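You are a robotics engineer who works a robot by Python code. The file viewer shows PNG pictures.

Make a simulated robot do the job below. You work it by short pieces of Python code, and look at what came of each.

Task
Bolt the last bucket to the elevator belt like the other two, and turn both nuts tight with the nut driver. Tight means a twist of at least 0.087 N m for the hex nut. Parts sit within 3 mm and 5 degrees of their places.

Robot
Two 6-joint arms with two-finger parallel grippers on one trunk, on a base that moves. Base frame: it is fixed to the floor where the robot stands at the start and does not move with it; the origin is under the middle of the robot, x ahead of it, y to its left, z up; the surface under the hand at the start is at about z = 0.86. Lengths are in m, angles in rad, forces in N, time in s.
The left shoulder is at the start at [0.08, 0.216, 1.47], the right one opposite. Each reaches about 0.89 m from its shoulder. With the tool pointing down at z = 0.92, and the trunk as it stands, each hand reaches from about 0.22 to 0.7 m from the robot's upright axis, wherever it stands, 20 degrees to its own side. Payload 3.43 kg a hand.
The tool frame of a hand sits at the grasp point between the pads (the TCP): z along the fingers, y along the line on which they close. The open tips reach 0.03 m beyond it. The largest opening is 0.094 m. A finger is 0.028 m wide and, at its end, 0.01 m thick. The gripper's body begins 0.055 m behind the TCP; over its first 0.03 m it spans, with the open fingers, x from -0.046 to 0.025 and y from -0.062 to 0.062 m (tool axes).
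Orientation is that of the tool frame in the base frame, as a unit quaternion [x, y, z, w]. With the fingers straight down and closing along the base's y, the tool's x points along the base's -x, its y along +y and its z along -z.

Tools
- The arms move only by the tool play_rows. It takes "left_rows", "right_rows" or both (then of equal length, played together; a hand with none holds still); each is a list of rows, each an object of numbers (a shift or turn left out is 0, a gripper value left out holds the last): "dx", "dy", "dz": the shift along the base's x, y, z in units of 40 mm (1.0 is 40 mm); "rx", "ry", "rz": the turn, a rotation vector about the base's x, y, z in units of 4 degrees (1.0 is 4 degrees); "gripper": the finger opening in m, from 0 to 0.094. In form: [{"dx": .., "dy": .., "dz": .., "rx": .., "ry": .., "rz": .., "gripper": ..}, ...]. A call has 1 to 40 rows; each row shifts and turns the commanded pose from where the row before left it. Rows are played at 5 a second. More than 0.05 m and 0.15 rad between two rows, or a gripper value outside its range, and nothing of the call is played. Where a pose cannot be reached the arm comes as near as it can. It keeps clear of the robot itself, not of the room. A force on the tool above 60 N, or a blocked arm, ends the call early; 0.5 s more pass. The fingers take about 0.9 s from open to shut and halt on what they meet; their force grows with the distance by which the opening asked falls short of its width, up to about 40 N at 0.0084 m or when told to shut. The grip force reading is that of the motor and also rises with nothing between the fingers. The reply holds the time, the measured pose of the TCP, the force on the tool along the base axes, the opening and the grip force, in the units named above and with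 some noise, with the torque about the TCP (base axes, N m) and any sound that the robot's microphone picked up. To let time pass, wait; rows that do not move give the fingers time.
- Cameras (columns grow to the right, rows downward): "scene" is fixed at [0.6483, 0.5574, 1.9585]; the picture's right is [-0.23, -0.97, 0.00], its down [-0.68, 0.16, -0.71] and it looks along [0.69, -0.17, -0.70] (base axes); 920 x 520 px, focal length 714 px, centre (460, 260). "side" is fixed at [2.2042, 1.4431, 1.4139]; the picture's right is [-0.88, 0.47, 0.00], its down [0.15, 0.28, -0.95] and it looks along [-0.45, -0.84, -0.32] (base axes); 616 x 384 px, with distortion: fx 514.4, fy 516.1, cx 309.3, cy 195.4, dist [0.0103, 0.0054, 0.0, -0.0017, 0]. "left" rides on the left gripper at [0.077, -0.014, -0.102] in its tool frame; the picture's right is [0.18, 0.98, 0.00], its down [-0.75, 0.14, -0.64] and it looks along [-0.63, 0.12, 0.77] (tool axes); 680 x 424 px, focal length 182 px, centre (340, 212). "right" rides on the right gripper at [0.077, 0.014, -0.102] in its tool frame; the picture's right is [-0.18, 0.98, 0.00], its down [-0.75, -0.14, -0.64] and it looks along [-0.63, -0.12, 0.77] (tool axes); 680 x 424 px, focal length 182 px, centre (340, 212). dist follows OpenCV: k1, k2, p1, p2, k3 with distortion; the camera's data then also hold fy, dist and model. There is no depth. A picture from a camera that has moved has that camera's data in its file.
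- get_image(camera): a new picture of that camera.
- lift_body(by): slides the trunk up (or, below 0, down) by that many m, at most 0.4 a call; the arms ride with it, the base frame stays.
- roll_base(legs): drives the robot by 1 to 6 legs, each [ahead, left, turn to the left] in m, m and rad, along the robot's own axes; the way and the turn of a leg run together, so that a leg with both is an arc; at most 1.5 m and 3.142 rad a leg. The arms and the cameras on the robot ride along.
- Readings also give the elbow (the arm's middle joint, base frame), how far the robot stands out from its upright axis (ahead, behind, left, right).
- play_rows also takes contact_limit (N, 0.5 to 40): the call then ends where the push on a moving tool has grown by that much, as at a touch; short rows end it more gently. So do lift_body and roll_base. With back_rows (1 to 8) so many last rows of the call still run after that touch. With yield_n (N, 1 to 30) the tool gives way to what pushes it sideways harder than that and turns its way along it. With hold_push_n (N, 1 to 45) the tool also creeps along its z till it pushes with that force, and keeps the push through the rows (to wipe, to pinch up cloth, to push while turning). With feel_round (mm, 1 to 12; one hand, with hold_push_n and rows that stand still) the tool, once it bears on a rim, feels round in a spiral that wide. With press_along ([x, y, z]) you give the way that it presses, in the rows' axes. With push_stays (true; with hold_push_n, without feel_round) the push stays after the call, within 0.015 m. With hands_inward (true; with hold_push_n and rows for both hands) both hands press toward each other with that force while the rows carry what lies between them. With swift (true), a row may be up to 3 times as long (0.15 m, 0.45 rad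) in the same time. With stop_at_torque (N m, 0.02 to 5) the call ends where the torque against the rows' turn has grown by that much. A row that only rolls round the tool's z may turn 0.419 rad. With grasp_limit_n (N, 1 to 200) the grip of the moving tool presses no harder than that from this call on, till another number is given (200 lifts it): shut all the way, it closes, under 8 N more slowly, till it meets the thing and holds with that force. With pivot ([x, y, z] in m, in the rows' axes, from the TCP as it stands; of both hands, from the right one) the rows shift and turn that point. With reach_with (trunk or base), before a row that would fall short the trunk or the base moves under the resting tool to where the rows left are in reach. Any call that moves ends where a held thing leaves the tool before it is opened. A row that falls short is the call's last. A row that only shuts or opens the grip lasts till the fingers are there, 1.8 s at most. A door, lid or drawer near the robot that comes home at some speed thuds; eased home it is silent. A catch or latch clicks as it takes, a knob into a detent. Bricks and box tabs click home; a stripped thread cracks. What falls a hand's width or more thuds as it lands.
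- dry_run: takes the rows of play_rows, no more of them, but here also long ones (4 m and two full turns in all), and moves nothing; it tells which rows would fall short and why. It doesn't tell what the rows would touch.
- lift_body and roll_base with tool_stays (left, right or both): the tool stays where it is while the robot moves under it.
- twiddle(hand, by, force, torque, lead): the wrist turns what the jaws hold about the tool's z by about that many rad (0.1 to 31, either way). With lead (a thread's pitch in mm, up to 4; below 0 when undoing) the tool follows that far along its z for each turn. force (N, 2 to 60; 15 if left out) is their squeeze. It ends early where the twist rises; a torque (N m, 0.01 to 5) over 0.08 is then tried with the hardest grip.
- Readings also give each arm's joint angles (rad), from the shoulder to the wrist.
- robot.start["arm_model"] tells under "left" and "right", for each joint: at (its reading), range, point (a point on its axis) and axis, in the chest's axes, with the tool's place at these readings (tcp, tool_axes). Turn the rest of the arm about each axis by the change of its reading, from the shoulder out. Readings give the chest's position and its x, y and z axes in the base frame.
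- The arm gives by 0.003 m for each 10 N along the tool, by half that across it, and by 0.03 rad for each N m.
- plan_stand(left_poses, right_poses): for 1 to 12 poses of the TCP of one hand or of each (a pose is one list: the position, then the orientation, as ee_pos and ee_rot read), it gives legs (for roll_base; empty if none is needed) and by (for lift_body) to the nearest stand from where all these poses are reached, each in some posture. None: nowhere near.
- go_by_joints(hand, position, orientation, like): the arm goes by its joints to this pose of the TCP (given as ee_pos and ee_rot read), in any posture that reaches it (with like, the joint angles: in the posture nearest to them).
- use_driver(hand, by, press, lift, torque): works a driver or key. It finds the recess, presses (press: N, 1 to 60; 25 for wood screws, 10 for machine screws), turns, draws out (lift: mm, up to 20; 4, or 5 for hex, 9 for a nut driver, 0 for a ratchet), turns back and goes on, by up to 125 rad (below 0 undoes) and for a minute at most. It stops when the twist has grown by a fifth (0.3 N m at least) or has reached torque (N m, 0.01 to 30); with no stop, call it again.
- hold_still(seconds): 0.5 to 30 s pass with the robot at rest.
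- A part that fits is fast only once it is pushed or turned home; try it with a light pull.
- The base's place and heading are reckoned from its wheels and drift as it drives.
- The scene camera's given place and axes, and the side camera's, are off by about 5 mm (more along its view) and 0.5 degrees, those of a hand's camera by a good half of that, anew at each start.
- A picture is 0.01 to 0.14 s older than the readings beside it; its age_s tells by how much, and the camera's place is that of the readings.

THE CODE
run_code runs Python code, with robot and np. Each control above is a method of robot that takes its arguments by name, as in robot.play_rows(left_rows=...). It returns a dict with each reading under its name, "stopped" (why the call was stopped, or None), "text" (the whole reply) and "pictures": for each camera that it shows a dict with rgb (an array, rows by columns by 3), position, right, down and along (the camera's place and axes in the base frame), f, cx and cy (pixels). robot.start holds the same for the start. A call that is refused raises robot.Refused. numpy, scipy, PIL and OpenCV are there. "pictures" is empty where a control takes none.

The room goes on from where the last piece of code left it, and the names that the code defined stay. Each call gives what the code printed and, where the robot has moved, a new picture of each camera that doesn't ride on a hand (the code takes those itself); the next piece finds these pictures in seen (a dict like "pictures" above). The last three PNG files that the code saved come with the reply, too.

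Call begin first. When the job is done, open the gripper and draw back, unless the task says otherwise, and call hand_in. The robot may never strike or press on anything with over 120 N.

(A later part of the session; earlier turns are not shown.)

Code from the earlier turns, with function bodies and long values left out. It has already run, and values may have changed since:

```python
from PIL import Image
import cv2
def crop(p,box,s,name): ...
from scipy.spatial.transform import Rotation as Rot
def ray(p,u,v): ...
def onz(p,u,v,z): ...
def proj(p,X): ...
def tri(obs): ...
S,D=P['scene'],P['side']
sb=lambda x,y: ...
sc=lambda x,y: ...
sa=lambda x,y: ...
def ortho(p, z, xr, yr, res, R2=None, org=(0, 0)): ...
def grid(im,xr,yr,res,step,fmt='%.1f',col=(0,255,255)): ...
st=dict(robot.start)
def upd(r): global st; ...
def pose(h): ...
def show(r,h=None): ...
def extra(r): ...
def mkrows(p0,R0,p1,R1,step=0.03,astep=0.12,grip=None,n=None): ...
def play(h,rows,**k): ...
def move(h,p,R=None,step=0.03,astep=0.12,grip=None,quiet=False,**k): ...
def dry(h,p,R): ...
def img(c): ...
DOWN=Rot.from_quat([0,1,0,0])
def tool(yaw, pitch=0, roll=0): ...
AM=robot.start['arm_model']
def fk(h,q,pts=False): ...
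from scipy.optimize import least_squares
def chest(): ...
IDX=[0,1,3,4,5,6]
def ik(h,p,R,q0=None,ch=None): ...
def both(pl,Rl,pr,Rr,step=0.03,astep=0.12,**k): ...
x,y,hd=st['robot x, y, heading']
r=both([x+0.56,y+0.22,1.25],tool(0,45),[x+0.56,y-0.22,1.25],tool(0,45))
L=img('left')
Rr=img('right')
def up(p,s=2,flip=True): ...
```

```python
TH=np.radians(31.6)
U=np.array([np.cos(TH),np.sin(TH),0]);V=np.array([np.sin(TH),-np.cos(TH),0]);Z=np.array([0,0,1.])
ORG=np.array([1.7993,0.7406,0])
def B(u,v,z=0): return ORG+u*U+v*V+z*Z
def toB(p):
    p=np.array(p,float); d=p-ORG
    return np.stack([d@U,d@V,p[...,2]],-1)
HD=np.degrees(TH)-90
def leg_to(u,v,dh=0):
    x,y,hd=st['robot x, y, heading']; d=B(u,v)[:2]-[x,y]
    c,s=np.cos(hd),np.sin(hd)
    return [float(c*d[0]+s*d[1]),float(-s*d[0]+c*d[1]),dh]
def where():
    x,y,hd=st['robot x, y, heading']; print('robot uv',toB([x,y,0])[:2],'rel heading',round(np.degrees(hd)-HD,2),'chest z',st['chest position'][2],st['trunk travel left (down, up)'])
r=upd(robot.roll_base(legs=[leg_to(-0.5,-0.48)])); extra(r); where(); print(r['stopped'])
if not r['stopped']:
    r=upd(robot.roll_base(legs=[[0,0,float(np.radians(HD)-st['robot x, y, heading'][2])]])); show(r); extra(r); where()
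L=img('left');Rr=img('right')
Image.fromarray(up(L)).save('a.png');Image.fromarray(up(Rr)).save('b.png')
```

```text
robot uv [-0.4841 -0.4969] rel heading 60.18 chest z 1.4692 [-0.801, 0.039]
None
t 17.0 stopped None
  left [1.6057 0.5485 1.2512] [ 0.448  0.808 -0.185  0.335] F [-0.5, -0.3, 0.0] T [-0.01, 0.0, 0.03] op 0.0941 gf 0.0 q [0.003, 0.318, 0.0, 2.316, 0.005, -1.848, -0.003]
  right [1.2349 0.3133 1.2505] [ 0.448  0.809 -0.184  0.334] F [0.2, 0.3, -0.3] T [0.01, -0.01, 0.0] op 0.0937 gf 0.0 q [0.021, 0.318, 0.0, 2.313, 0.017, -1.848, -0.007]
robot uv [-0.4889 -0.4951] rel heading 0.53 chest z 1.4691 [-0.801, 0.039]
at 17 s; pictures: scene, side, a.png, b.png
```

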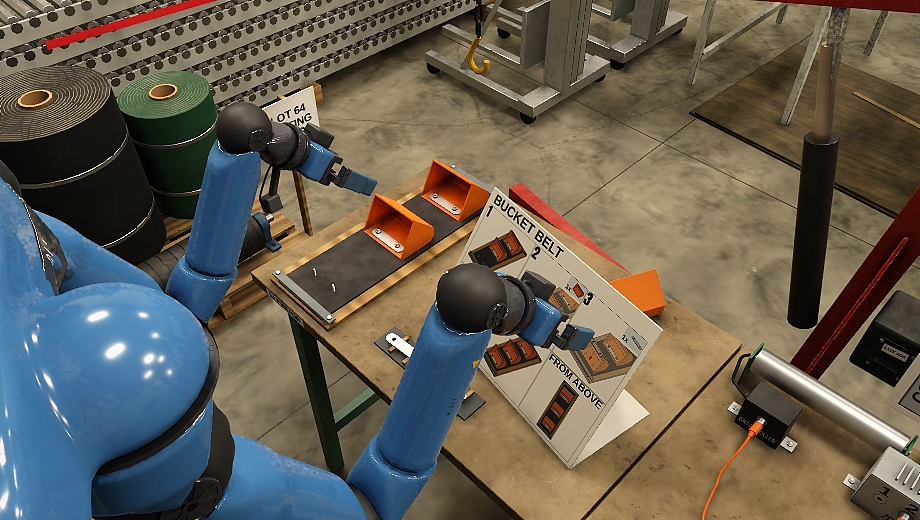

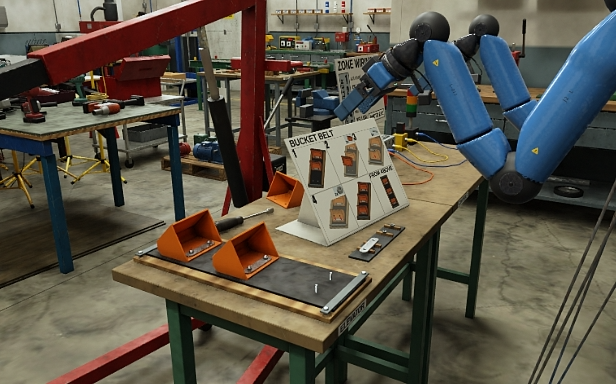

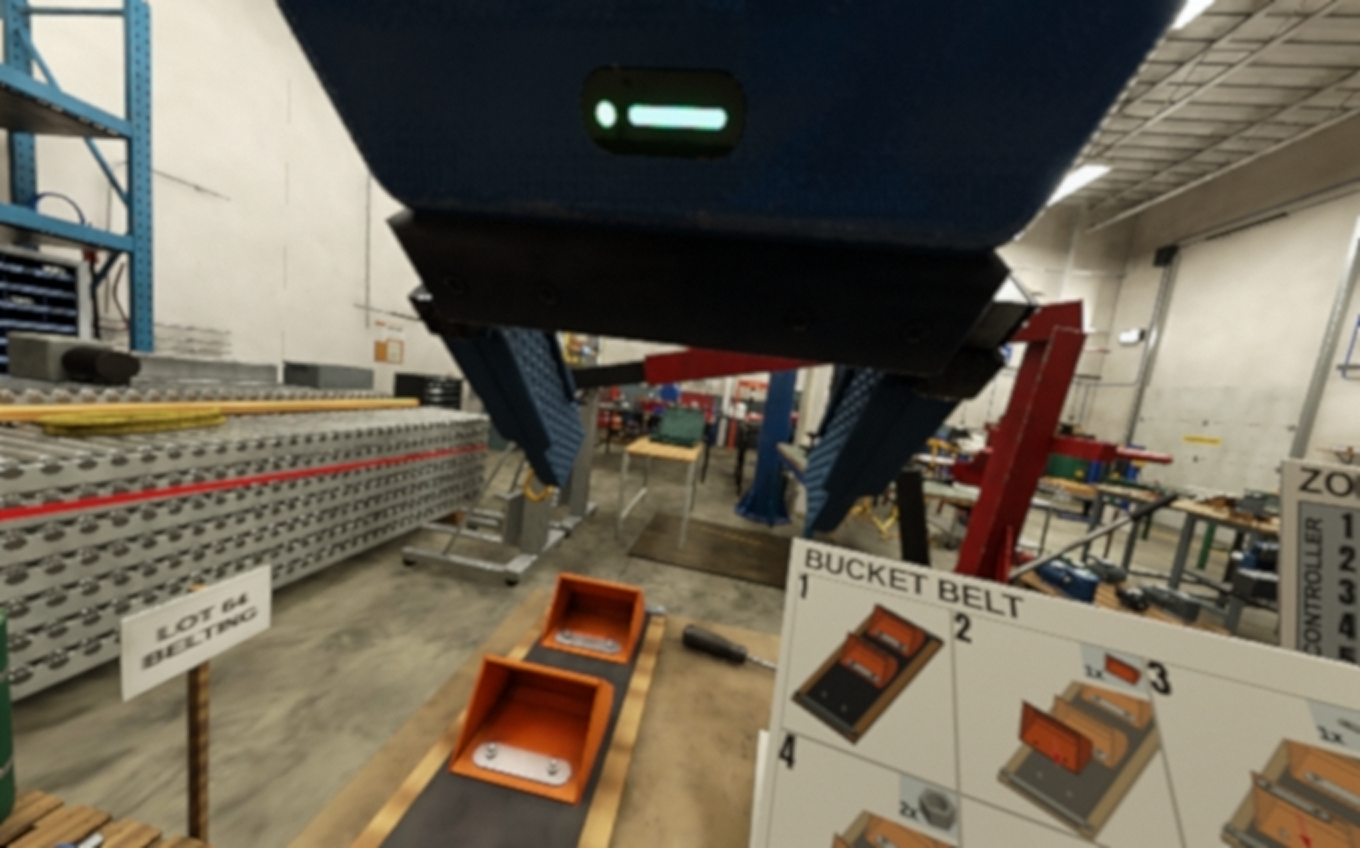

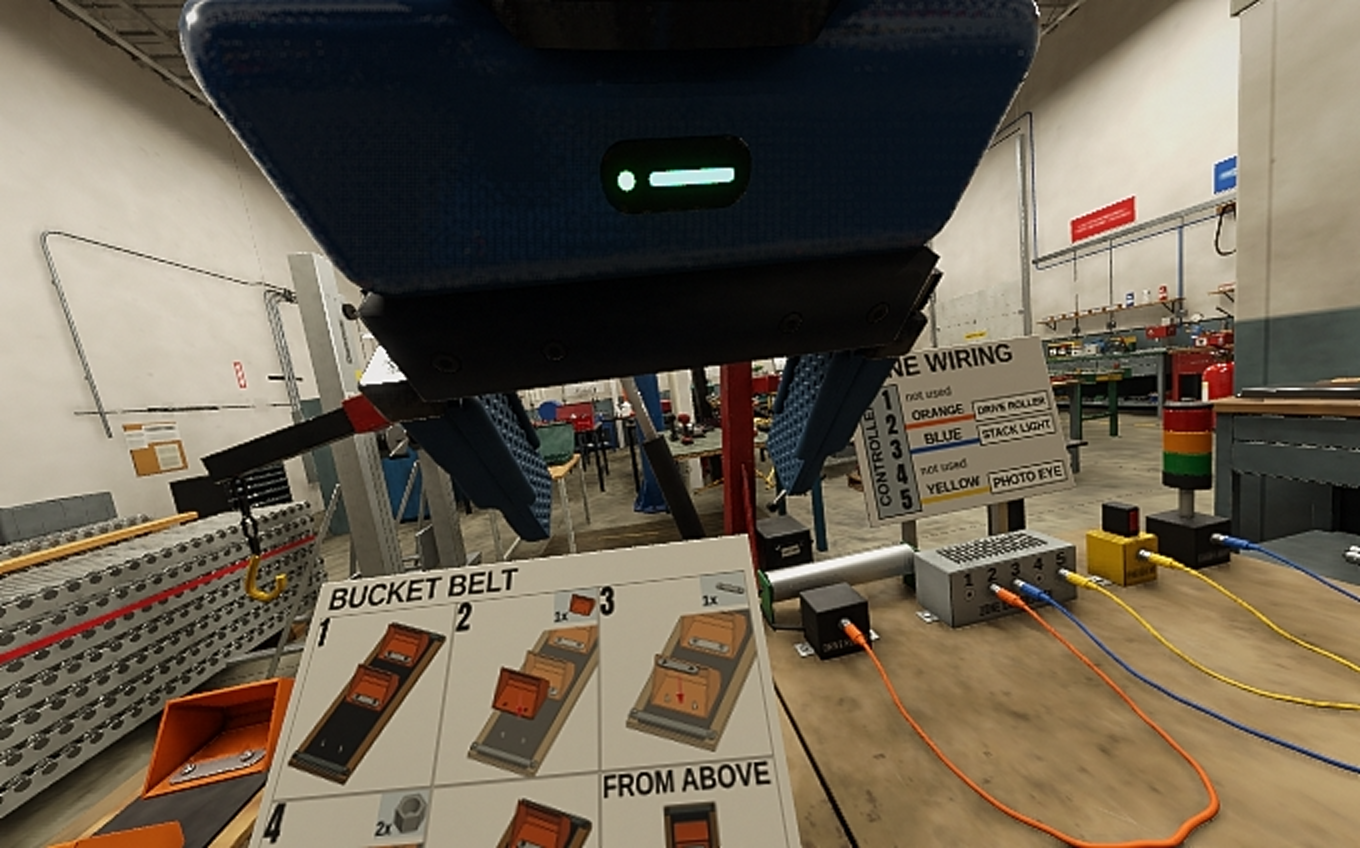

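```python
def fl(p,x,y,s=2):  # pixel in flipped, upscaled picture -> (p,u,v)
    return (p,680-x/s,424-y/s)
X,e=tri([fl(L,793,538),fl(Rr,321,584)]); print('sign TL by hands',toB(X),e,' by fixed',toB([1.6405,0.2515,1.1286]))
print('sign TR', toB(onz(*fl(Rr,747,535),1.128)), toB([1.2506,0.0978,1.1275]))
# base geometry at the start
sd=lambda x,y:(D,400+x/3,y/3)
for n,o,z in [('FLwheel',sd(540,960),0.1),('FRwheel',sd(335,850),0.1),('FLstay',sd(458,855),0.27),('FRstay',sd(347,778),0.27),('col',sd(545,795),0.27)]: print(n,onz(*o,z))
# stays: intersect with plane y=+-k
for n,o in [('FL mid',sd(520,560)),('FL mid2',sd(545,600)),('FR mid',sd(425,500))]:
    a,d=ray(*o)
    for yy in (0.12,-0.12): print(n,yy,a+d*(yy-a[1])/d[1])
# crane
for n,o in dict(cylTop=[(S,820,140),(D,217,100)],cylBot=[(S,803,322),(D,241,203)]).items():
    X,e=tri(o); print(n,toB(X),e)
```

```text
sign TL by hands [-0.3664  0.3189  1.1277] [0.0025, 0.0025]  by fixed [-0.3915  0.3334  1.1286]
sign TR [-0.772   0.2495  1.128 ] [-0.8042  0.26    1.1275]
FLwheel [0.0925 0.1821 0.1   ]
FRwheel [ 0.0881 -0.2206  0.1   ]
FLstay [0.2073 0.0949 0.27  ]
FRstay [ 0.138  -0.1771  0.27  ]
col [-0.1009  0.0235  0.27  ]
FL mid 0.12 [0.2154 0.12   0.7532]
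FL mid -0.12 [-0.1453 -0.12    0.6333]
FL mid2 0.12 [0.1417 0.12   0.6811]
FL mid2 -0.12 [-0.2324 -0.12    0.5482]
FR mid 0.12 [0.4388 0.12   0.8701]
FR mid -0.12 [ 0.1185 -0.12    0.7715]
cylTop [-0.7585  0.866   1.1492] [0.0008, 0.0008]
cylBot [-0.8797  0.8686  0.7099] [0.0036, 0.0036]
at 17 s; pictures: none, as the robot has not moved
```

```python
r=upd(robot.lift_body(by=0.035)); extra(r)
r=upd(robot.roll_base(legs=[[0,0,float(np.radians(HD+40)-st['robot x, y, heading'][2])]])); extra(r); where()
r=upd(robot.roll_base(legs=[leg_to(-0.48,-0.33)],contact_limit=10)); show(r); extra(r); where()
for h in('left','right'): print(h,toB(pose(h)[0]),toB(st[h+'_elbow']))
def T(yaw=0,pitch=0,roll=0): return tool(HD+yaw,pitch,roll)
for p,R in [(B(-0.55,0.36,1.28),T(0,25)),(B(-0.55,0.42,1.25),T(0,15)),(B(-0.55,0.46,1.25),T(0,10))]:
    q,e,m=ik('right',p,R); cp,cR=chest(); ps=[toB(cR.apply(a)+cp) for a in fk('right',q,True)[2]]
    print(q,round(e,4),round(m,2),ps[1],ps[3],ps[5])
```

```text
robot uv [-0.4882 -0.4958] rel heading 39.32 chest z 1.5017 [-0.833, 0.007]
t 24.1 stopped None
  left [1.8196 0.7907 1.2867] [ 0.152  0.911 -0.063  0.377] F [-0.1, -0.2, -0.2] T [-0.01, 0.01, -0.01] op 0.0941 gf 0.1 q [0.003, 0.326, 0.0, 2.316, 0.003, -1.857, -0.002]
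  right [1.6792 0.3758 1.2841] [ 0.153  0.912 -0.061  0.375] F [0.2, 0.7, -0.1] T [-0.02, 0.0, -0.01] op 0.0937 gf 0.0 q [0.019, 0.323, 0.0, 2.314, 0.016, -1.857, -0.007]
robot uv [-0.4804 -0.3272] rel heading 39.66 chest z 1.5018 [-0.833, 0.007]
left [ 0.0435 -0.032   1.2867] [-0.1664 -0.2855  1.1708]
right [-0.2934  0.2478  1.2841] [-0.5037 -0.0089  1.1682]
[ 0.5745  0.4354  0.      2.1426 -0.0615 -2.0071  0.0724] 0.0324 0.0 [-0.5958 -0.1266  1.5018] [-0.5743  0.0583  1.1887] [-0.5509  0.2581  1.4372]
[ 0.5976  0.6136  0.      1.7589 -0.0296 -2.0071  0.075 ] 0.0266 0.0 [-0.5958 -0.1266  1.5018] [-0.5737  0.1111  1.2266] [-0.5505  0.3576  1.4289]
[ 0.6076  0.7766  0.      1.4732 -0.0172 -2.0071  0.0737] 0.0202 0.0 [-0.5958 -0.1267  1.5018] [-0.5726  0.1526  1.2691] [-0.55    0.4222  1.4395]
at 24 s; pictures: scene, side
```

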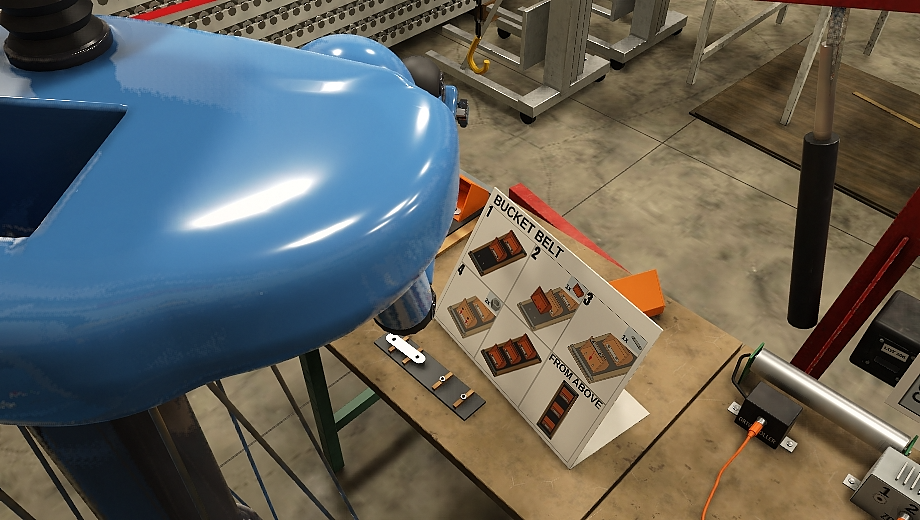

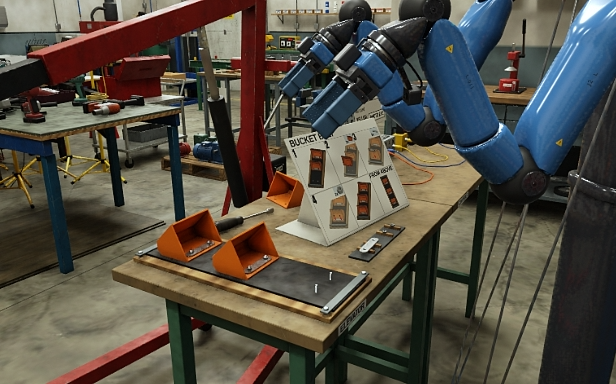

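```python
OFF=np.array([0.028,-0.012,0])
SIGN0=np.array([toB(a) for a in ([1.6405,0.2515,1.1286],[1.2506,0.0978,1.1275],[1.1985,0.2354,0.8657],[1.5858,0.3892,0.8688])])
def signpts():
    s=SIGN0+OFF; a,b=np.meshgrid(np.linspace(0,1,30),np.linspace(0,1,20)); a=a.ravel()[:,None];b=b.ravel()[:,None]
    return (1-b)*((1-a)*s[0]+a*s[1])+b*((1-a)*s[3]+a*s[2])
def segd(P,a,b):
    t=np.clip((P-a)@(b-a)/((b-a)@(b-a)),0,1); return np.linalg.norm(P-a-t[:,None]*(b-a),axis=1).min()
def clear(h,q,ch=None):
    cp,cR=chest() if ch is None else ch
    p,R,ps=fk(h,q,True); ps=[toB(cR.apply(a)+cp) for a in ps]; Pn=signpts()
    w=lambda t:toB(cR.apply(p+R.apply(t))+cp)
    return dict(upper=segd(Pn,ps[1],ps[3])-0.06,fore=segd(Pn,ps[3],ps[5])-0.05,hand=segd(Pn,ps[5],w([0,0,-0.06]))-0.065,cam=segd(Pn,w([0.085,0,-0.1]),w([0.085,0,-0.17]))-0.03,tip=segd(Pn,w([0,0,-0.06]),w([0,0,0.03]))-0.06)
def chk(h,p,R,q0=None,ch=None,pr=True):
    q,e,m=ik(h,p,R,q0,ch); c=clear(h,q,ch)
    if pr: print(toB(p),q,'err %.4f margin %.2f'%(e,m),{k:round(float(v),3) for k,v in c.items()})
    return q,e,m,c
for p,R in [(B(-0.55,0.46,1.28),T(0,30)),(B(-0.55,0.52,1.25),T(0,17)),(B(-0.55,0.52,1.2),T(0,8)),(B(-0.55,0.5,1.1),T(0,0))]: chk('right',p,R)
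r=move('right',B(-0.55,0.46,1.28),T(0,32)); a1=img('right')
r=move('right',B(-0.55,0.52,1.23),T(0,14)); a2=img('right')
Image.fromarray(up(a1)).save('a.png');Image.fromarray(up(a2)).save('b.png')
```

```text
[-0.55  0.46  1.28] [ 0.5965  0.6651  0.      1.7737 -0.0501 -1.9159  0.0649] err 0.0000 margin 0.09 {'upper': 0.133, 'fore': 0.139, 'hand': 0.182, 'cam': 0.172, 'tip': 0.163}
[-0.55  0.52  1.25] [ 0.6129  0.8847  0.      1.2751 -0.0237 -1.863   0.0677] err 0.0000 margin 0.14 {'upper': 0.143, 'fore': 0.152, 'hand': 0.212, 'cam': 0.197, 'tip': 0.195}
[-0.55  0.52  1.2 ] [ 0.6168  0.93    0.      1.0378 -0.0106 -1.8277  0.0706] err 0.0000 margin 0.18 {'upper': 0.151, 'fore': 0.157, 'hand': 0.191, 'cam': 0.177, 'tip': 0.176}
[-0.55  0.5   1.1 ] [ 0.6178  0.9093  0.      0.7684  0.0001 -1.6769  0.073 ] err 0.0000 margin 0.33 {'upper': 0.147, 'fore': 0.129, 'hand': 0.146, 'cam': 0.114, 'tip': 0.149}
t 26.9 stopped None
  right [1.5708 0.0608 1.2795] [ 0.469  0.839 -0.132  0.242] F [1.0, -1.5, 0.6] T [-0.01, -0.02, 0.04] op 0.0937 gf 0.1 q [0.6, 0.646, 0.0, 1.798, -0.045, -1.885, 0.063]
  >> right joints allow a turn about the tool's z of: [2.793, -2.967]
t 28.1 stopped None
  right [1.6028 0.0091 1.2319] [ 0.483  0.867 -0.064  0.107] F [-0.2, -0.1, 0.1] T [-0.01, 0.03, -0.01] op 0.0937 gf 0.0 q [0.614, 0.895, 0.0, 1.196, -0.026, -1.845, 0.065]
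  >> right joints allow a turn about the tool's z of: [2.793, -2.967]
at 28 s; pictures: scene, side, a.png, b.png
```

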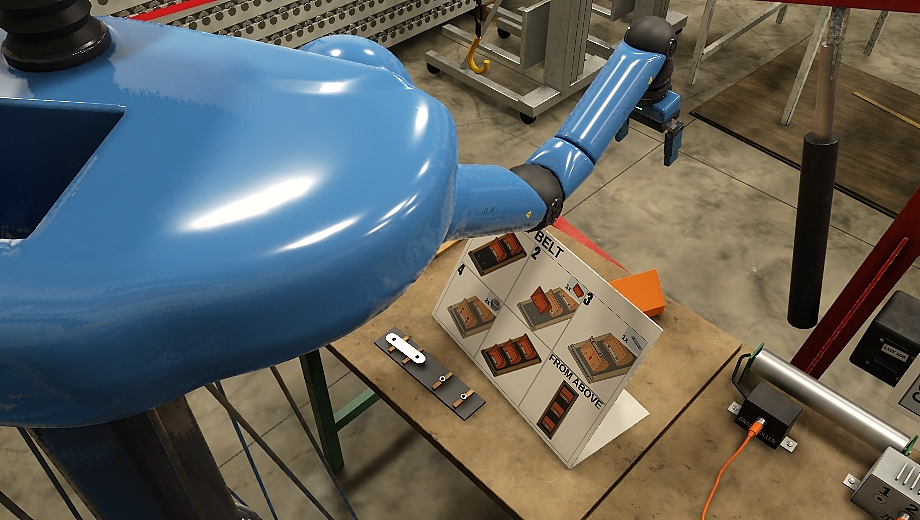

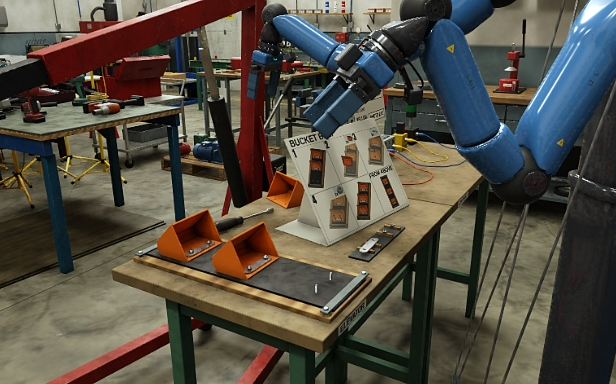

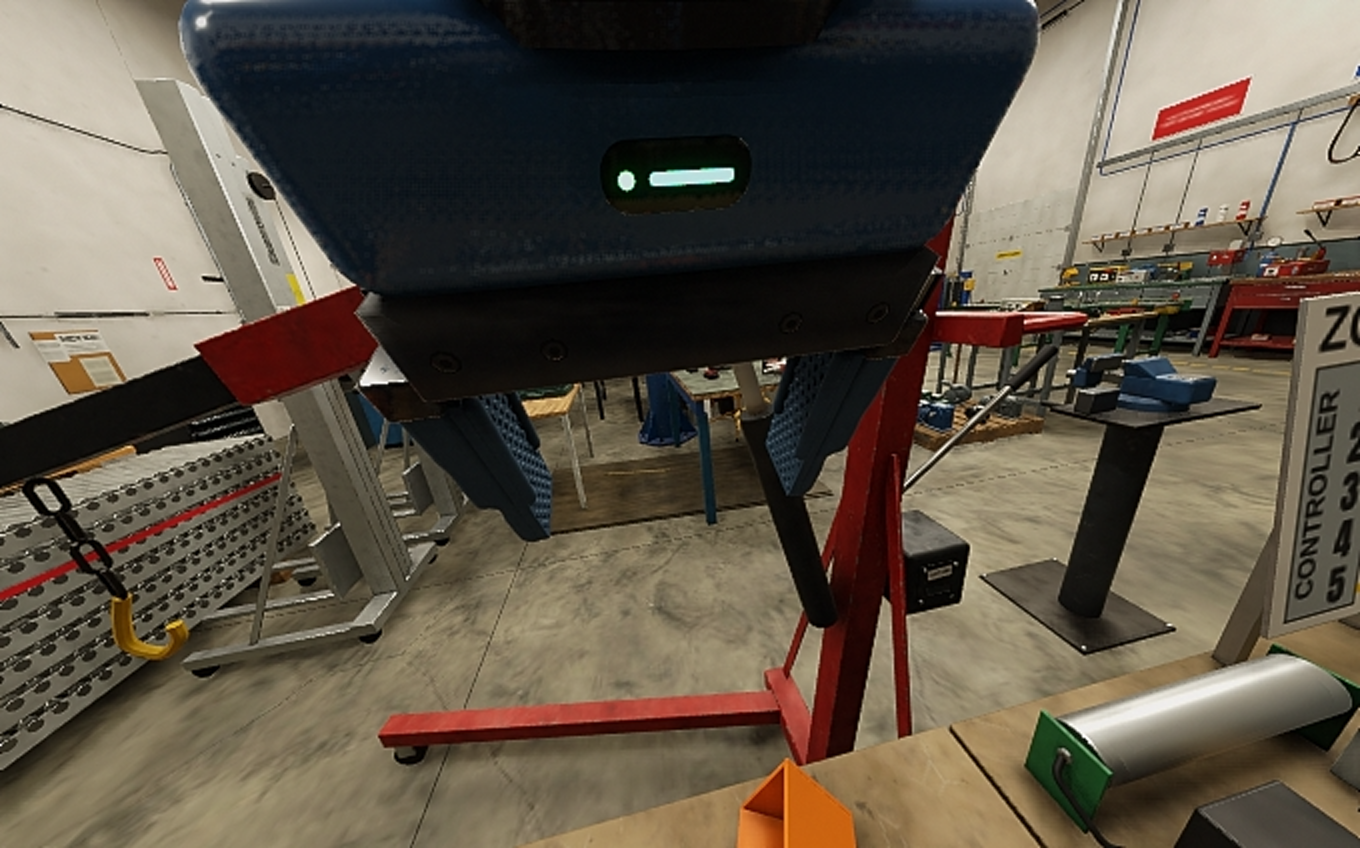

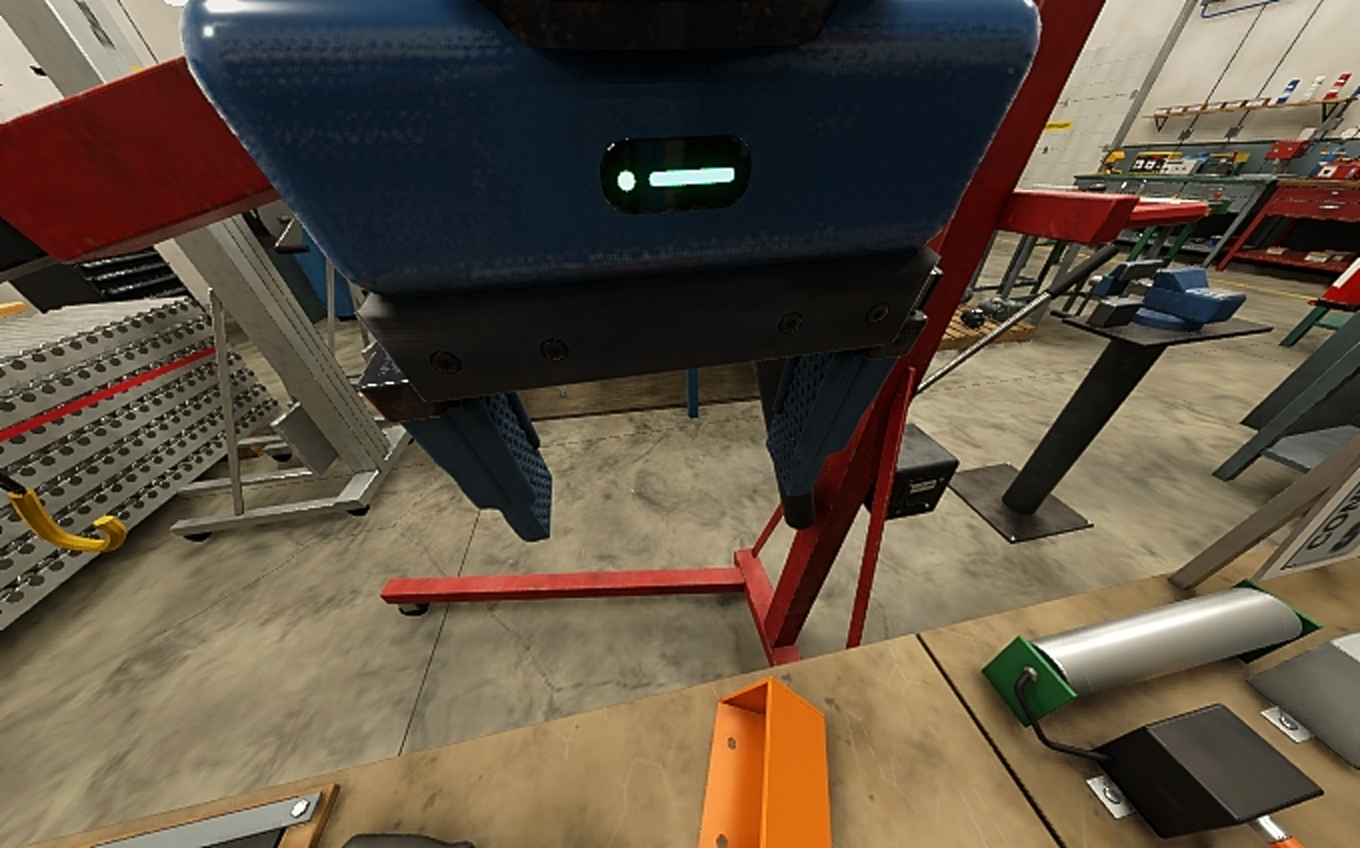

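```python
for p,R in [(B(-0.50,0.49,1.17),T(0,0)),(B(-0.52,0.48,1.08),T(-75,0)),(B(-0.56,0.46,1.03),T(-75,0))]: chk('right',p,R)
r=move('right',B(-0.48,0.50,1.14),T(0,0)); a3=img('right')
r=move('right',B(-0.52,0.48,1.08),T(-75,0)); a4=img('right')
r=move('right',B(-0.56,0.47,1.03),T(-75,0)); a5=img('right')
Image.fromarray(up(a3)).save('a.png');Image.fromarray(up(a4)).save('b.png');Image.fromarray(up(a5)).save('c.png')
```

```text
[-0.5   0.49  1.17] [ 0.538   0.9289  0.      0.9492 -0.0001 -1.8784  0.1529] err 0.0000 margin 0.13 {'upper': 0.155, 'fore': 0.154, 'hand': 0.15, 'cam': 0.147, 'tip': 0.13}
[-0.52  0.48  1.08] [ 0.5676  0.8372  0.      0.8453 -0.0001 -1.6828  1.4323] err 0.0000 margin 0.32 {'upper': 0.14, 'fore': 0.108, 'hand': 0.119, 'cam': 0.126, 'tip': 0.124}
[-0.56  0.46  1.03] [ 0.6308  0.7379  0.      0.8759 -0.0001 -1.6142  1.3691] err 0.0000 margin 0.39 {'upper': 0.131, 'fore': 0.07, 'hand': 0.106, 'cam': 0.105, 'tip': 0.115}
t 29.5 stopped None
  right [1.6538 0.0628 1.1385] [0.487 0.873 0.001 0.   ] F [0.0, 0.2, -0.1] T [-0.02, 0.01, -0.01] op 0.0937 gf 0.0 q [0.508, 0.969, 0.0, 0.773, 0.002, -1.742, 0.182]
  >> right joints allow a turn about the tool's z of: [2.793, -3.142]
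t 32.7 stopped None
  right [1.607  0.061  1.0806] [ 0.918  0.396  0.    -0.002] F [0.3, 0.1, 0.5] T [0.01, -0.01, 0.0] op 0.0937 gf 0.0 q [0.569, 0.827, 0.0, 0.867, 0.003, -1.696, 1.429]
  >> right joints allow a turn about the tool's z of: [1.571, -4.363]
t 33.8 stopped None
  right [1.5669 0.045  1.0316] [0.919 0.394 0.003 0.002] F [0.0, 0.6, -0.8] T [-0.02, -0.01, -0.01] op 0.0937 gf 0.1 q [0.637, 0.775, 0.0, 0.808, 0.005, -1.581, 1.368]
  >> right joints allow a turn about the tool's z of: [1.571, -4.363]
at 34 s; pictures: scene, side, a.png, b.png, c.png
```

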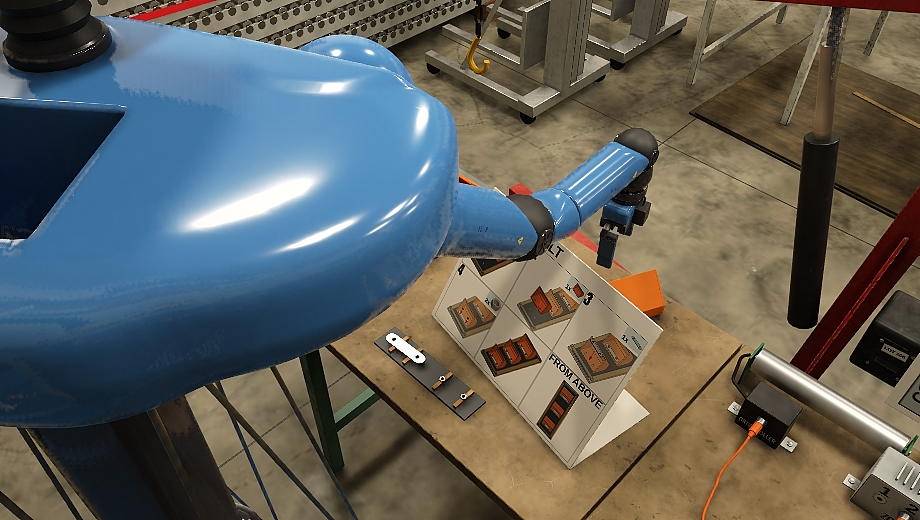

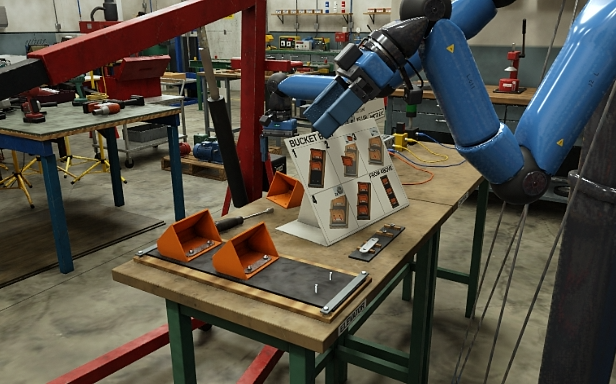

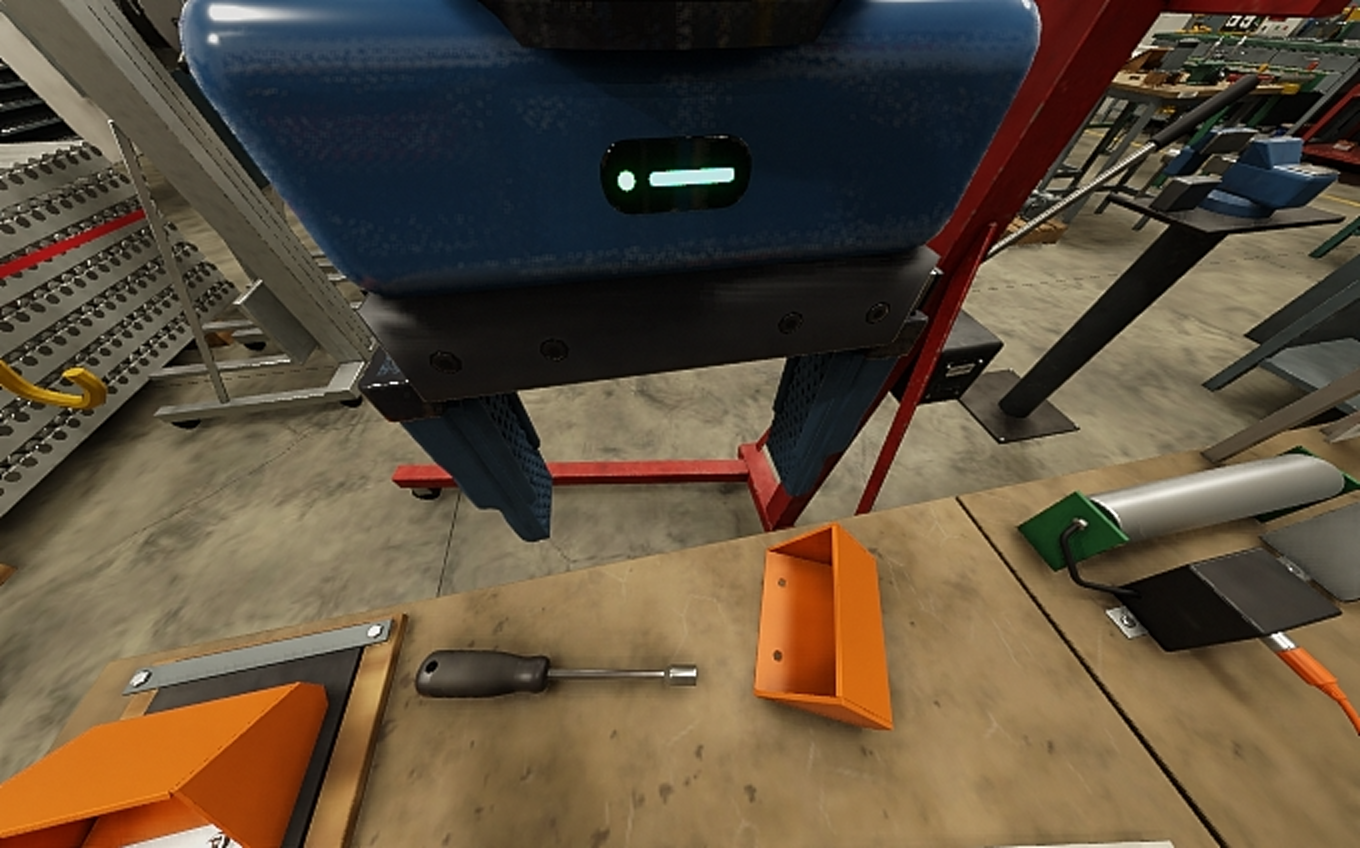

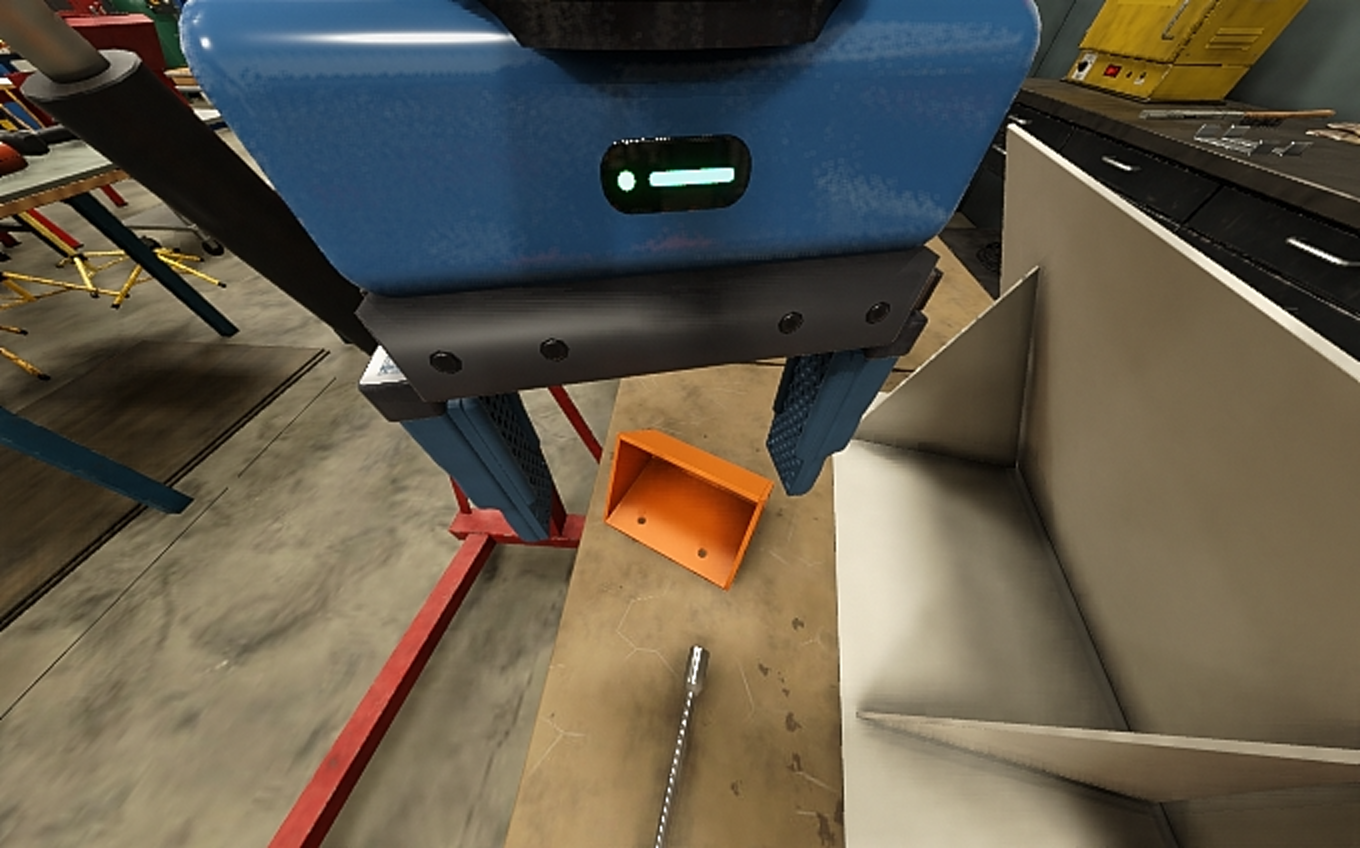

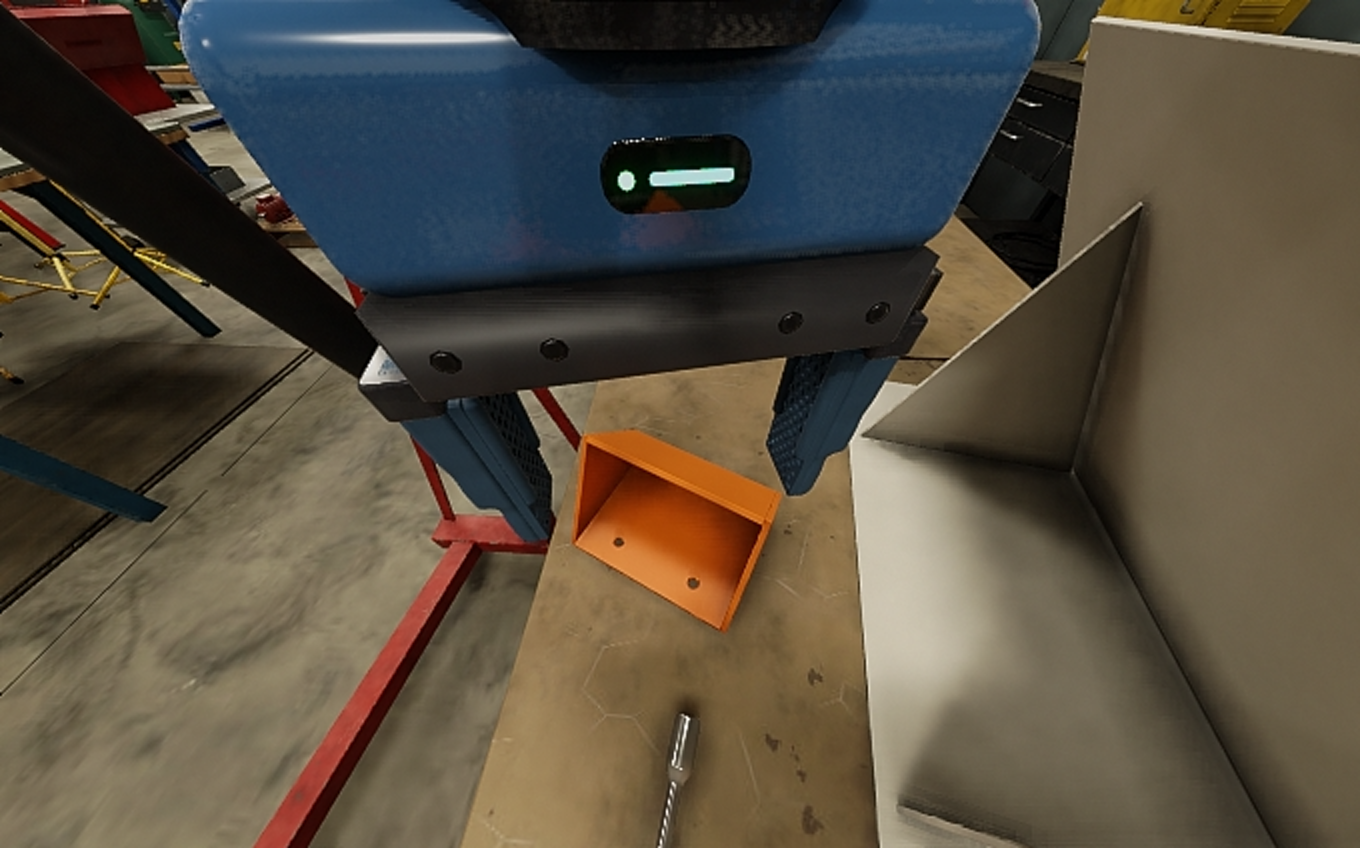

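```python
F={}
for n,o in dict(holeFar=[fl(a2,732,743),fl(a3,781.5,582.5),fl(a4,641,520.5),fl(a5,618.5,542)],holeNear=[fl(a2,722,841),fl(a3,778,656),fl(a4,702,553),fl(a5,693,583)],
  backFar=[fl(a2,719,700),fl(a3,767,549),fl(a4,605,522),fl(a5,573,544)],backNear=[fl(a3,754,696),fl(a4,727,590),fl(a5,724,631)],
  lipFar=[fl(a2,771,678),fl(a3,836,523),fl(a4,618,434),fl(a5,584,435)],lipNear=[fl(a3,840,698),fl(a4,761,503),fl(a5,768,521)],
  botNear=[fl(a3,892,729),fl(a4,774,483),fl(a5,781,493)],botFar=[fl(a2,826,714),fl(a3,875,558),fl(a4,652,428),fl(a5,633,429)],
  drvtip=[fl(a3,697,675),fl(a4,699,648),fl(a5,687,717)],signTR=[fl(a4,1010,124),fl(a5,1097,17)]).items():
    X,e=tri(o); F[n]=X; print(n,toB(X),e)
for n,o in dict(end=(416,677),hfront=(550,675),sock0=(665,675),tip=(697,675),htop=(460,650),hbot=(460,697)).items(): print(n,toB(onz(*fl(a3,*o),0.876)))
d=toB(F['holeFar'])-toB(F['holeNear']); print(np.linalg.norm(d),np.degrees(np.arctan2(d[0],d[1])))
d=toB(F['backFar'])-toB(F['backNear']); print(np.linalg.norm(d),np.degrees(np.arctan2(d[0],d[1])))
d=toB(F['lipFar'])-toB(F['lipNear']); print(np.linalg.norm(d),np.degrees(np.arctan2(d[0],d[1])))
```

```text
holeFar [-0.5842  0.5161  0.8674] [0.0023, 0.0041, 0.0035, 0.0029]
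holeNear [-0.5602  0.4592  0.8622] [0.0025, 0.0042, 0.0034, 0.0034]
backFar [-0.5806  0.5498  0.8676] [0.0012, 0.0034, 0.0023, 0.0024]
backNear [-0.5381  0.4358  0.8321] [0.0054, 0.0032, 0.0022]
lipFar [-0.6196  0.5334  0.9504] [0.0018, 0.0036, 0.0032, 0.0024]
lipNear [-0.5757  0.4207  0.9345] [0.0034, 0.0014, 0.0028]
botNear [-0.6248  0.3964  0.8822] [0.0046, 0.0019, 0.0029]
botFar [-0.6712  0.5151  0.8943] [0.003, 0.0048, 0.0043, 0.0032]
drvtip [-0.4891  0.4596  0.8419] [0.0042, 0.0035, 0.0016]
signTR [-0.7808  0.27    1.1212] [0.0002, 0.0002]
end [-0.2561  0.495   0.876 ]
hfront [-0.3648  0.4761  0.876 ]
sock0 [-0.4582  0.4587  0.876 ]
tip [-0.4842  0.4539  0.876 ]
htop [-0.288   0.5085  0.876 ]
hbot [-0.2944  0.4744  0.876 ]
0.06197855145132392 -22.836714956839497
0.12671732202545466 -20.480733291426326
0.12196217257283727 -21.262930630692612
at 34 s; pictures: none, as the robot has not moved
```

```python
def camR(p): return np.c_[p['right'],p['down'],p['along']]
for a in (a1,a2,a3,a4,a5):
    p,R=a['tcp']; print(R.inv().apply(a['position']-p),(R.inv().as_matrix()@camR(a)).T.ravel(),a['age_s'])
cal=[a2,a3,a4,a5]
poses=[(B(-0.56,0.47,1.03),T(-110,0)),(B(-0.50,0.47,1.05),T(-150,0)),(B(-0.50,0.47,1.05),T(-110,-15)),(B(-0.50,0.48,1.08),T(-40,-10)),(B(-0.52,0.49,1.07),T(0,0)),(B(-0.50,0.48,1.07),T(45,0)),(B(-0.50,0.47,1.06),T(90,0))]
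for p,R in poses: chk('right',p,R)
```

```text
[ 0.0777  0.0138 -0.1009] [-0.1836  0.983   0.002  -0.754  -0.1395 -0.6419 -0.6308 -0.1194  0.7667] 0.047
[ 0.0766  0.0159 -0.1017] [-0.1843  0.9829  0.0005 -0.755  -0.1412 -0.6403 -0.6292 -0.1185  0.7682] 0.032
[ 0.0782  0.0142 -0.1014] [-0.1846  0.9828 -0.0013 -0.7535 -0.1424 -0.6418 -0.6311 -0.1176  0.7668] 0.033
[ 0.0763  0.0149 -0.1015] [-0.1833  0.9831 -0.0017 -0.7553 -0.1419 -0.6398 -0.6293 -0.116   0.7685] 0.035
[ 0.0778  0.0148 -0.1001] [-0.1861  0.9826  0.0028 -0.7529 -0.1408 -0.643  -0.6314 -0.1218  0.7659] 0.053
[-0.56  0.47  1.03] [ 0.6316  0.7838  0.      0.7909 -0.0002 -1.5748  1.9792] err 0.0000 margin 0.43 {'upper': 0.132, 'fore': 0.077, 'hand': 0.116, 'cam': 0.165, 'tip': 0.125}
[-0.5   0.47  1.05] [ 0.5327  0.8072  0.      0.8092 -0.0002 -1.6166  2.7762] err 0.0000 margin 0.23 {'upper': 0.139, 'fore': 0.089, 'hand': 0.105, 'cam': 0.206, 'tip': 0.111}
[-0.5   0.47  1.05] [ 0.6124  0.7034  0.      0.9807  0.2375 -1.5735  2.0123] err 0.0000 margin 0.43 {'upper': 0.131, 'fore': 0.07, 'hand': 0.101, 'cam': 0.154, 'tip': 0.109}
[-0.5   0.48  1.08] [ 0.5772  1.0011  0.      0.5124  0.1264 -1.6338  0.8123] err 0.0000 margin 0.37 {'upper': 0.168, 'fore': 0.139, 'hand': 0.124, 'cam': 0.109, 'tip': 0.125}
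[-0.52  0.49  1.07] [ 0.5695  0.8885  0.      0.7152 -0.0002 -1.6038  0.1214] err 0.0000 margin 0.40 {'upper': 0.146, 'fore': 0.113, 'hand': 0.129, 'cam': 0.088, 'tip': 0.134}
[-0.5   0.48  1.07] [ 0.5354  0.8501  0.      0.7897 -0.0002 -1.6399 -0.6298] err 0.0000 margin 0.37 {'upper': 0.143, 'fore': 0.106, 'hand': 0.115, 'cam': 0.108, 'tip': 0.12}
[-0.5   0.47  1.06] [ 0.5328  0.8044  0.      0.846  -0.0002 -1.6505 -1.4127] err 0.0000 margin 0.36 {'upper': 0.138, 'fore': 0.093, 'hand': 0.105, 'cam': 0.158, 'tip': 0.111}
at 34 s; pictures: none, as the robot has not moved
```

```python
for i in range(3):
    a=img('right'); print(a['position'],a['along'],a['tcp'][0])
for p,R in poses:
    r=move('right',p,R,astep=0.14,quiet=True); cal.append(img('right'))
R2=np.c_[-U[:2],V[:2]]  # ortho picture: right = -u, up = +v
def orthoB(p,z,ur,vr,res):
    return ortho(p,z,(-ur[1],-ur[0]),vr,res,R2,ORG[:2])
ims=[orthoB(a,0.86,(-0.8,-0.25),(0.3,0.62),0.0012) for a in cal]
ims.append(ims[0]*0)
Image.fromarray(np.vstack([np.hstack(ims[i:i+3]) for i in range(0,12,3)])).save('a.png')
```

```text
[1.6305 0.0913 1.1321] [-0.5181 -0.3744 -0.7691] [1.5669 0.045  1.0316]
[1.6305 0.0913 1.1321] [-0.5181 -0.3744 -0.7691] [1.5669 0.045  1.0316]
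[1.6305 0.0913 1.1321] [-0.5181 -0.3744 -0.7691] [1.5669 0.045  1.0316]
at 46 s; pictures: scene, side, a.png
```

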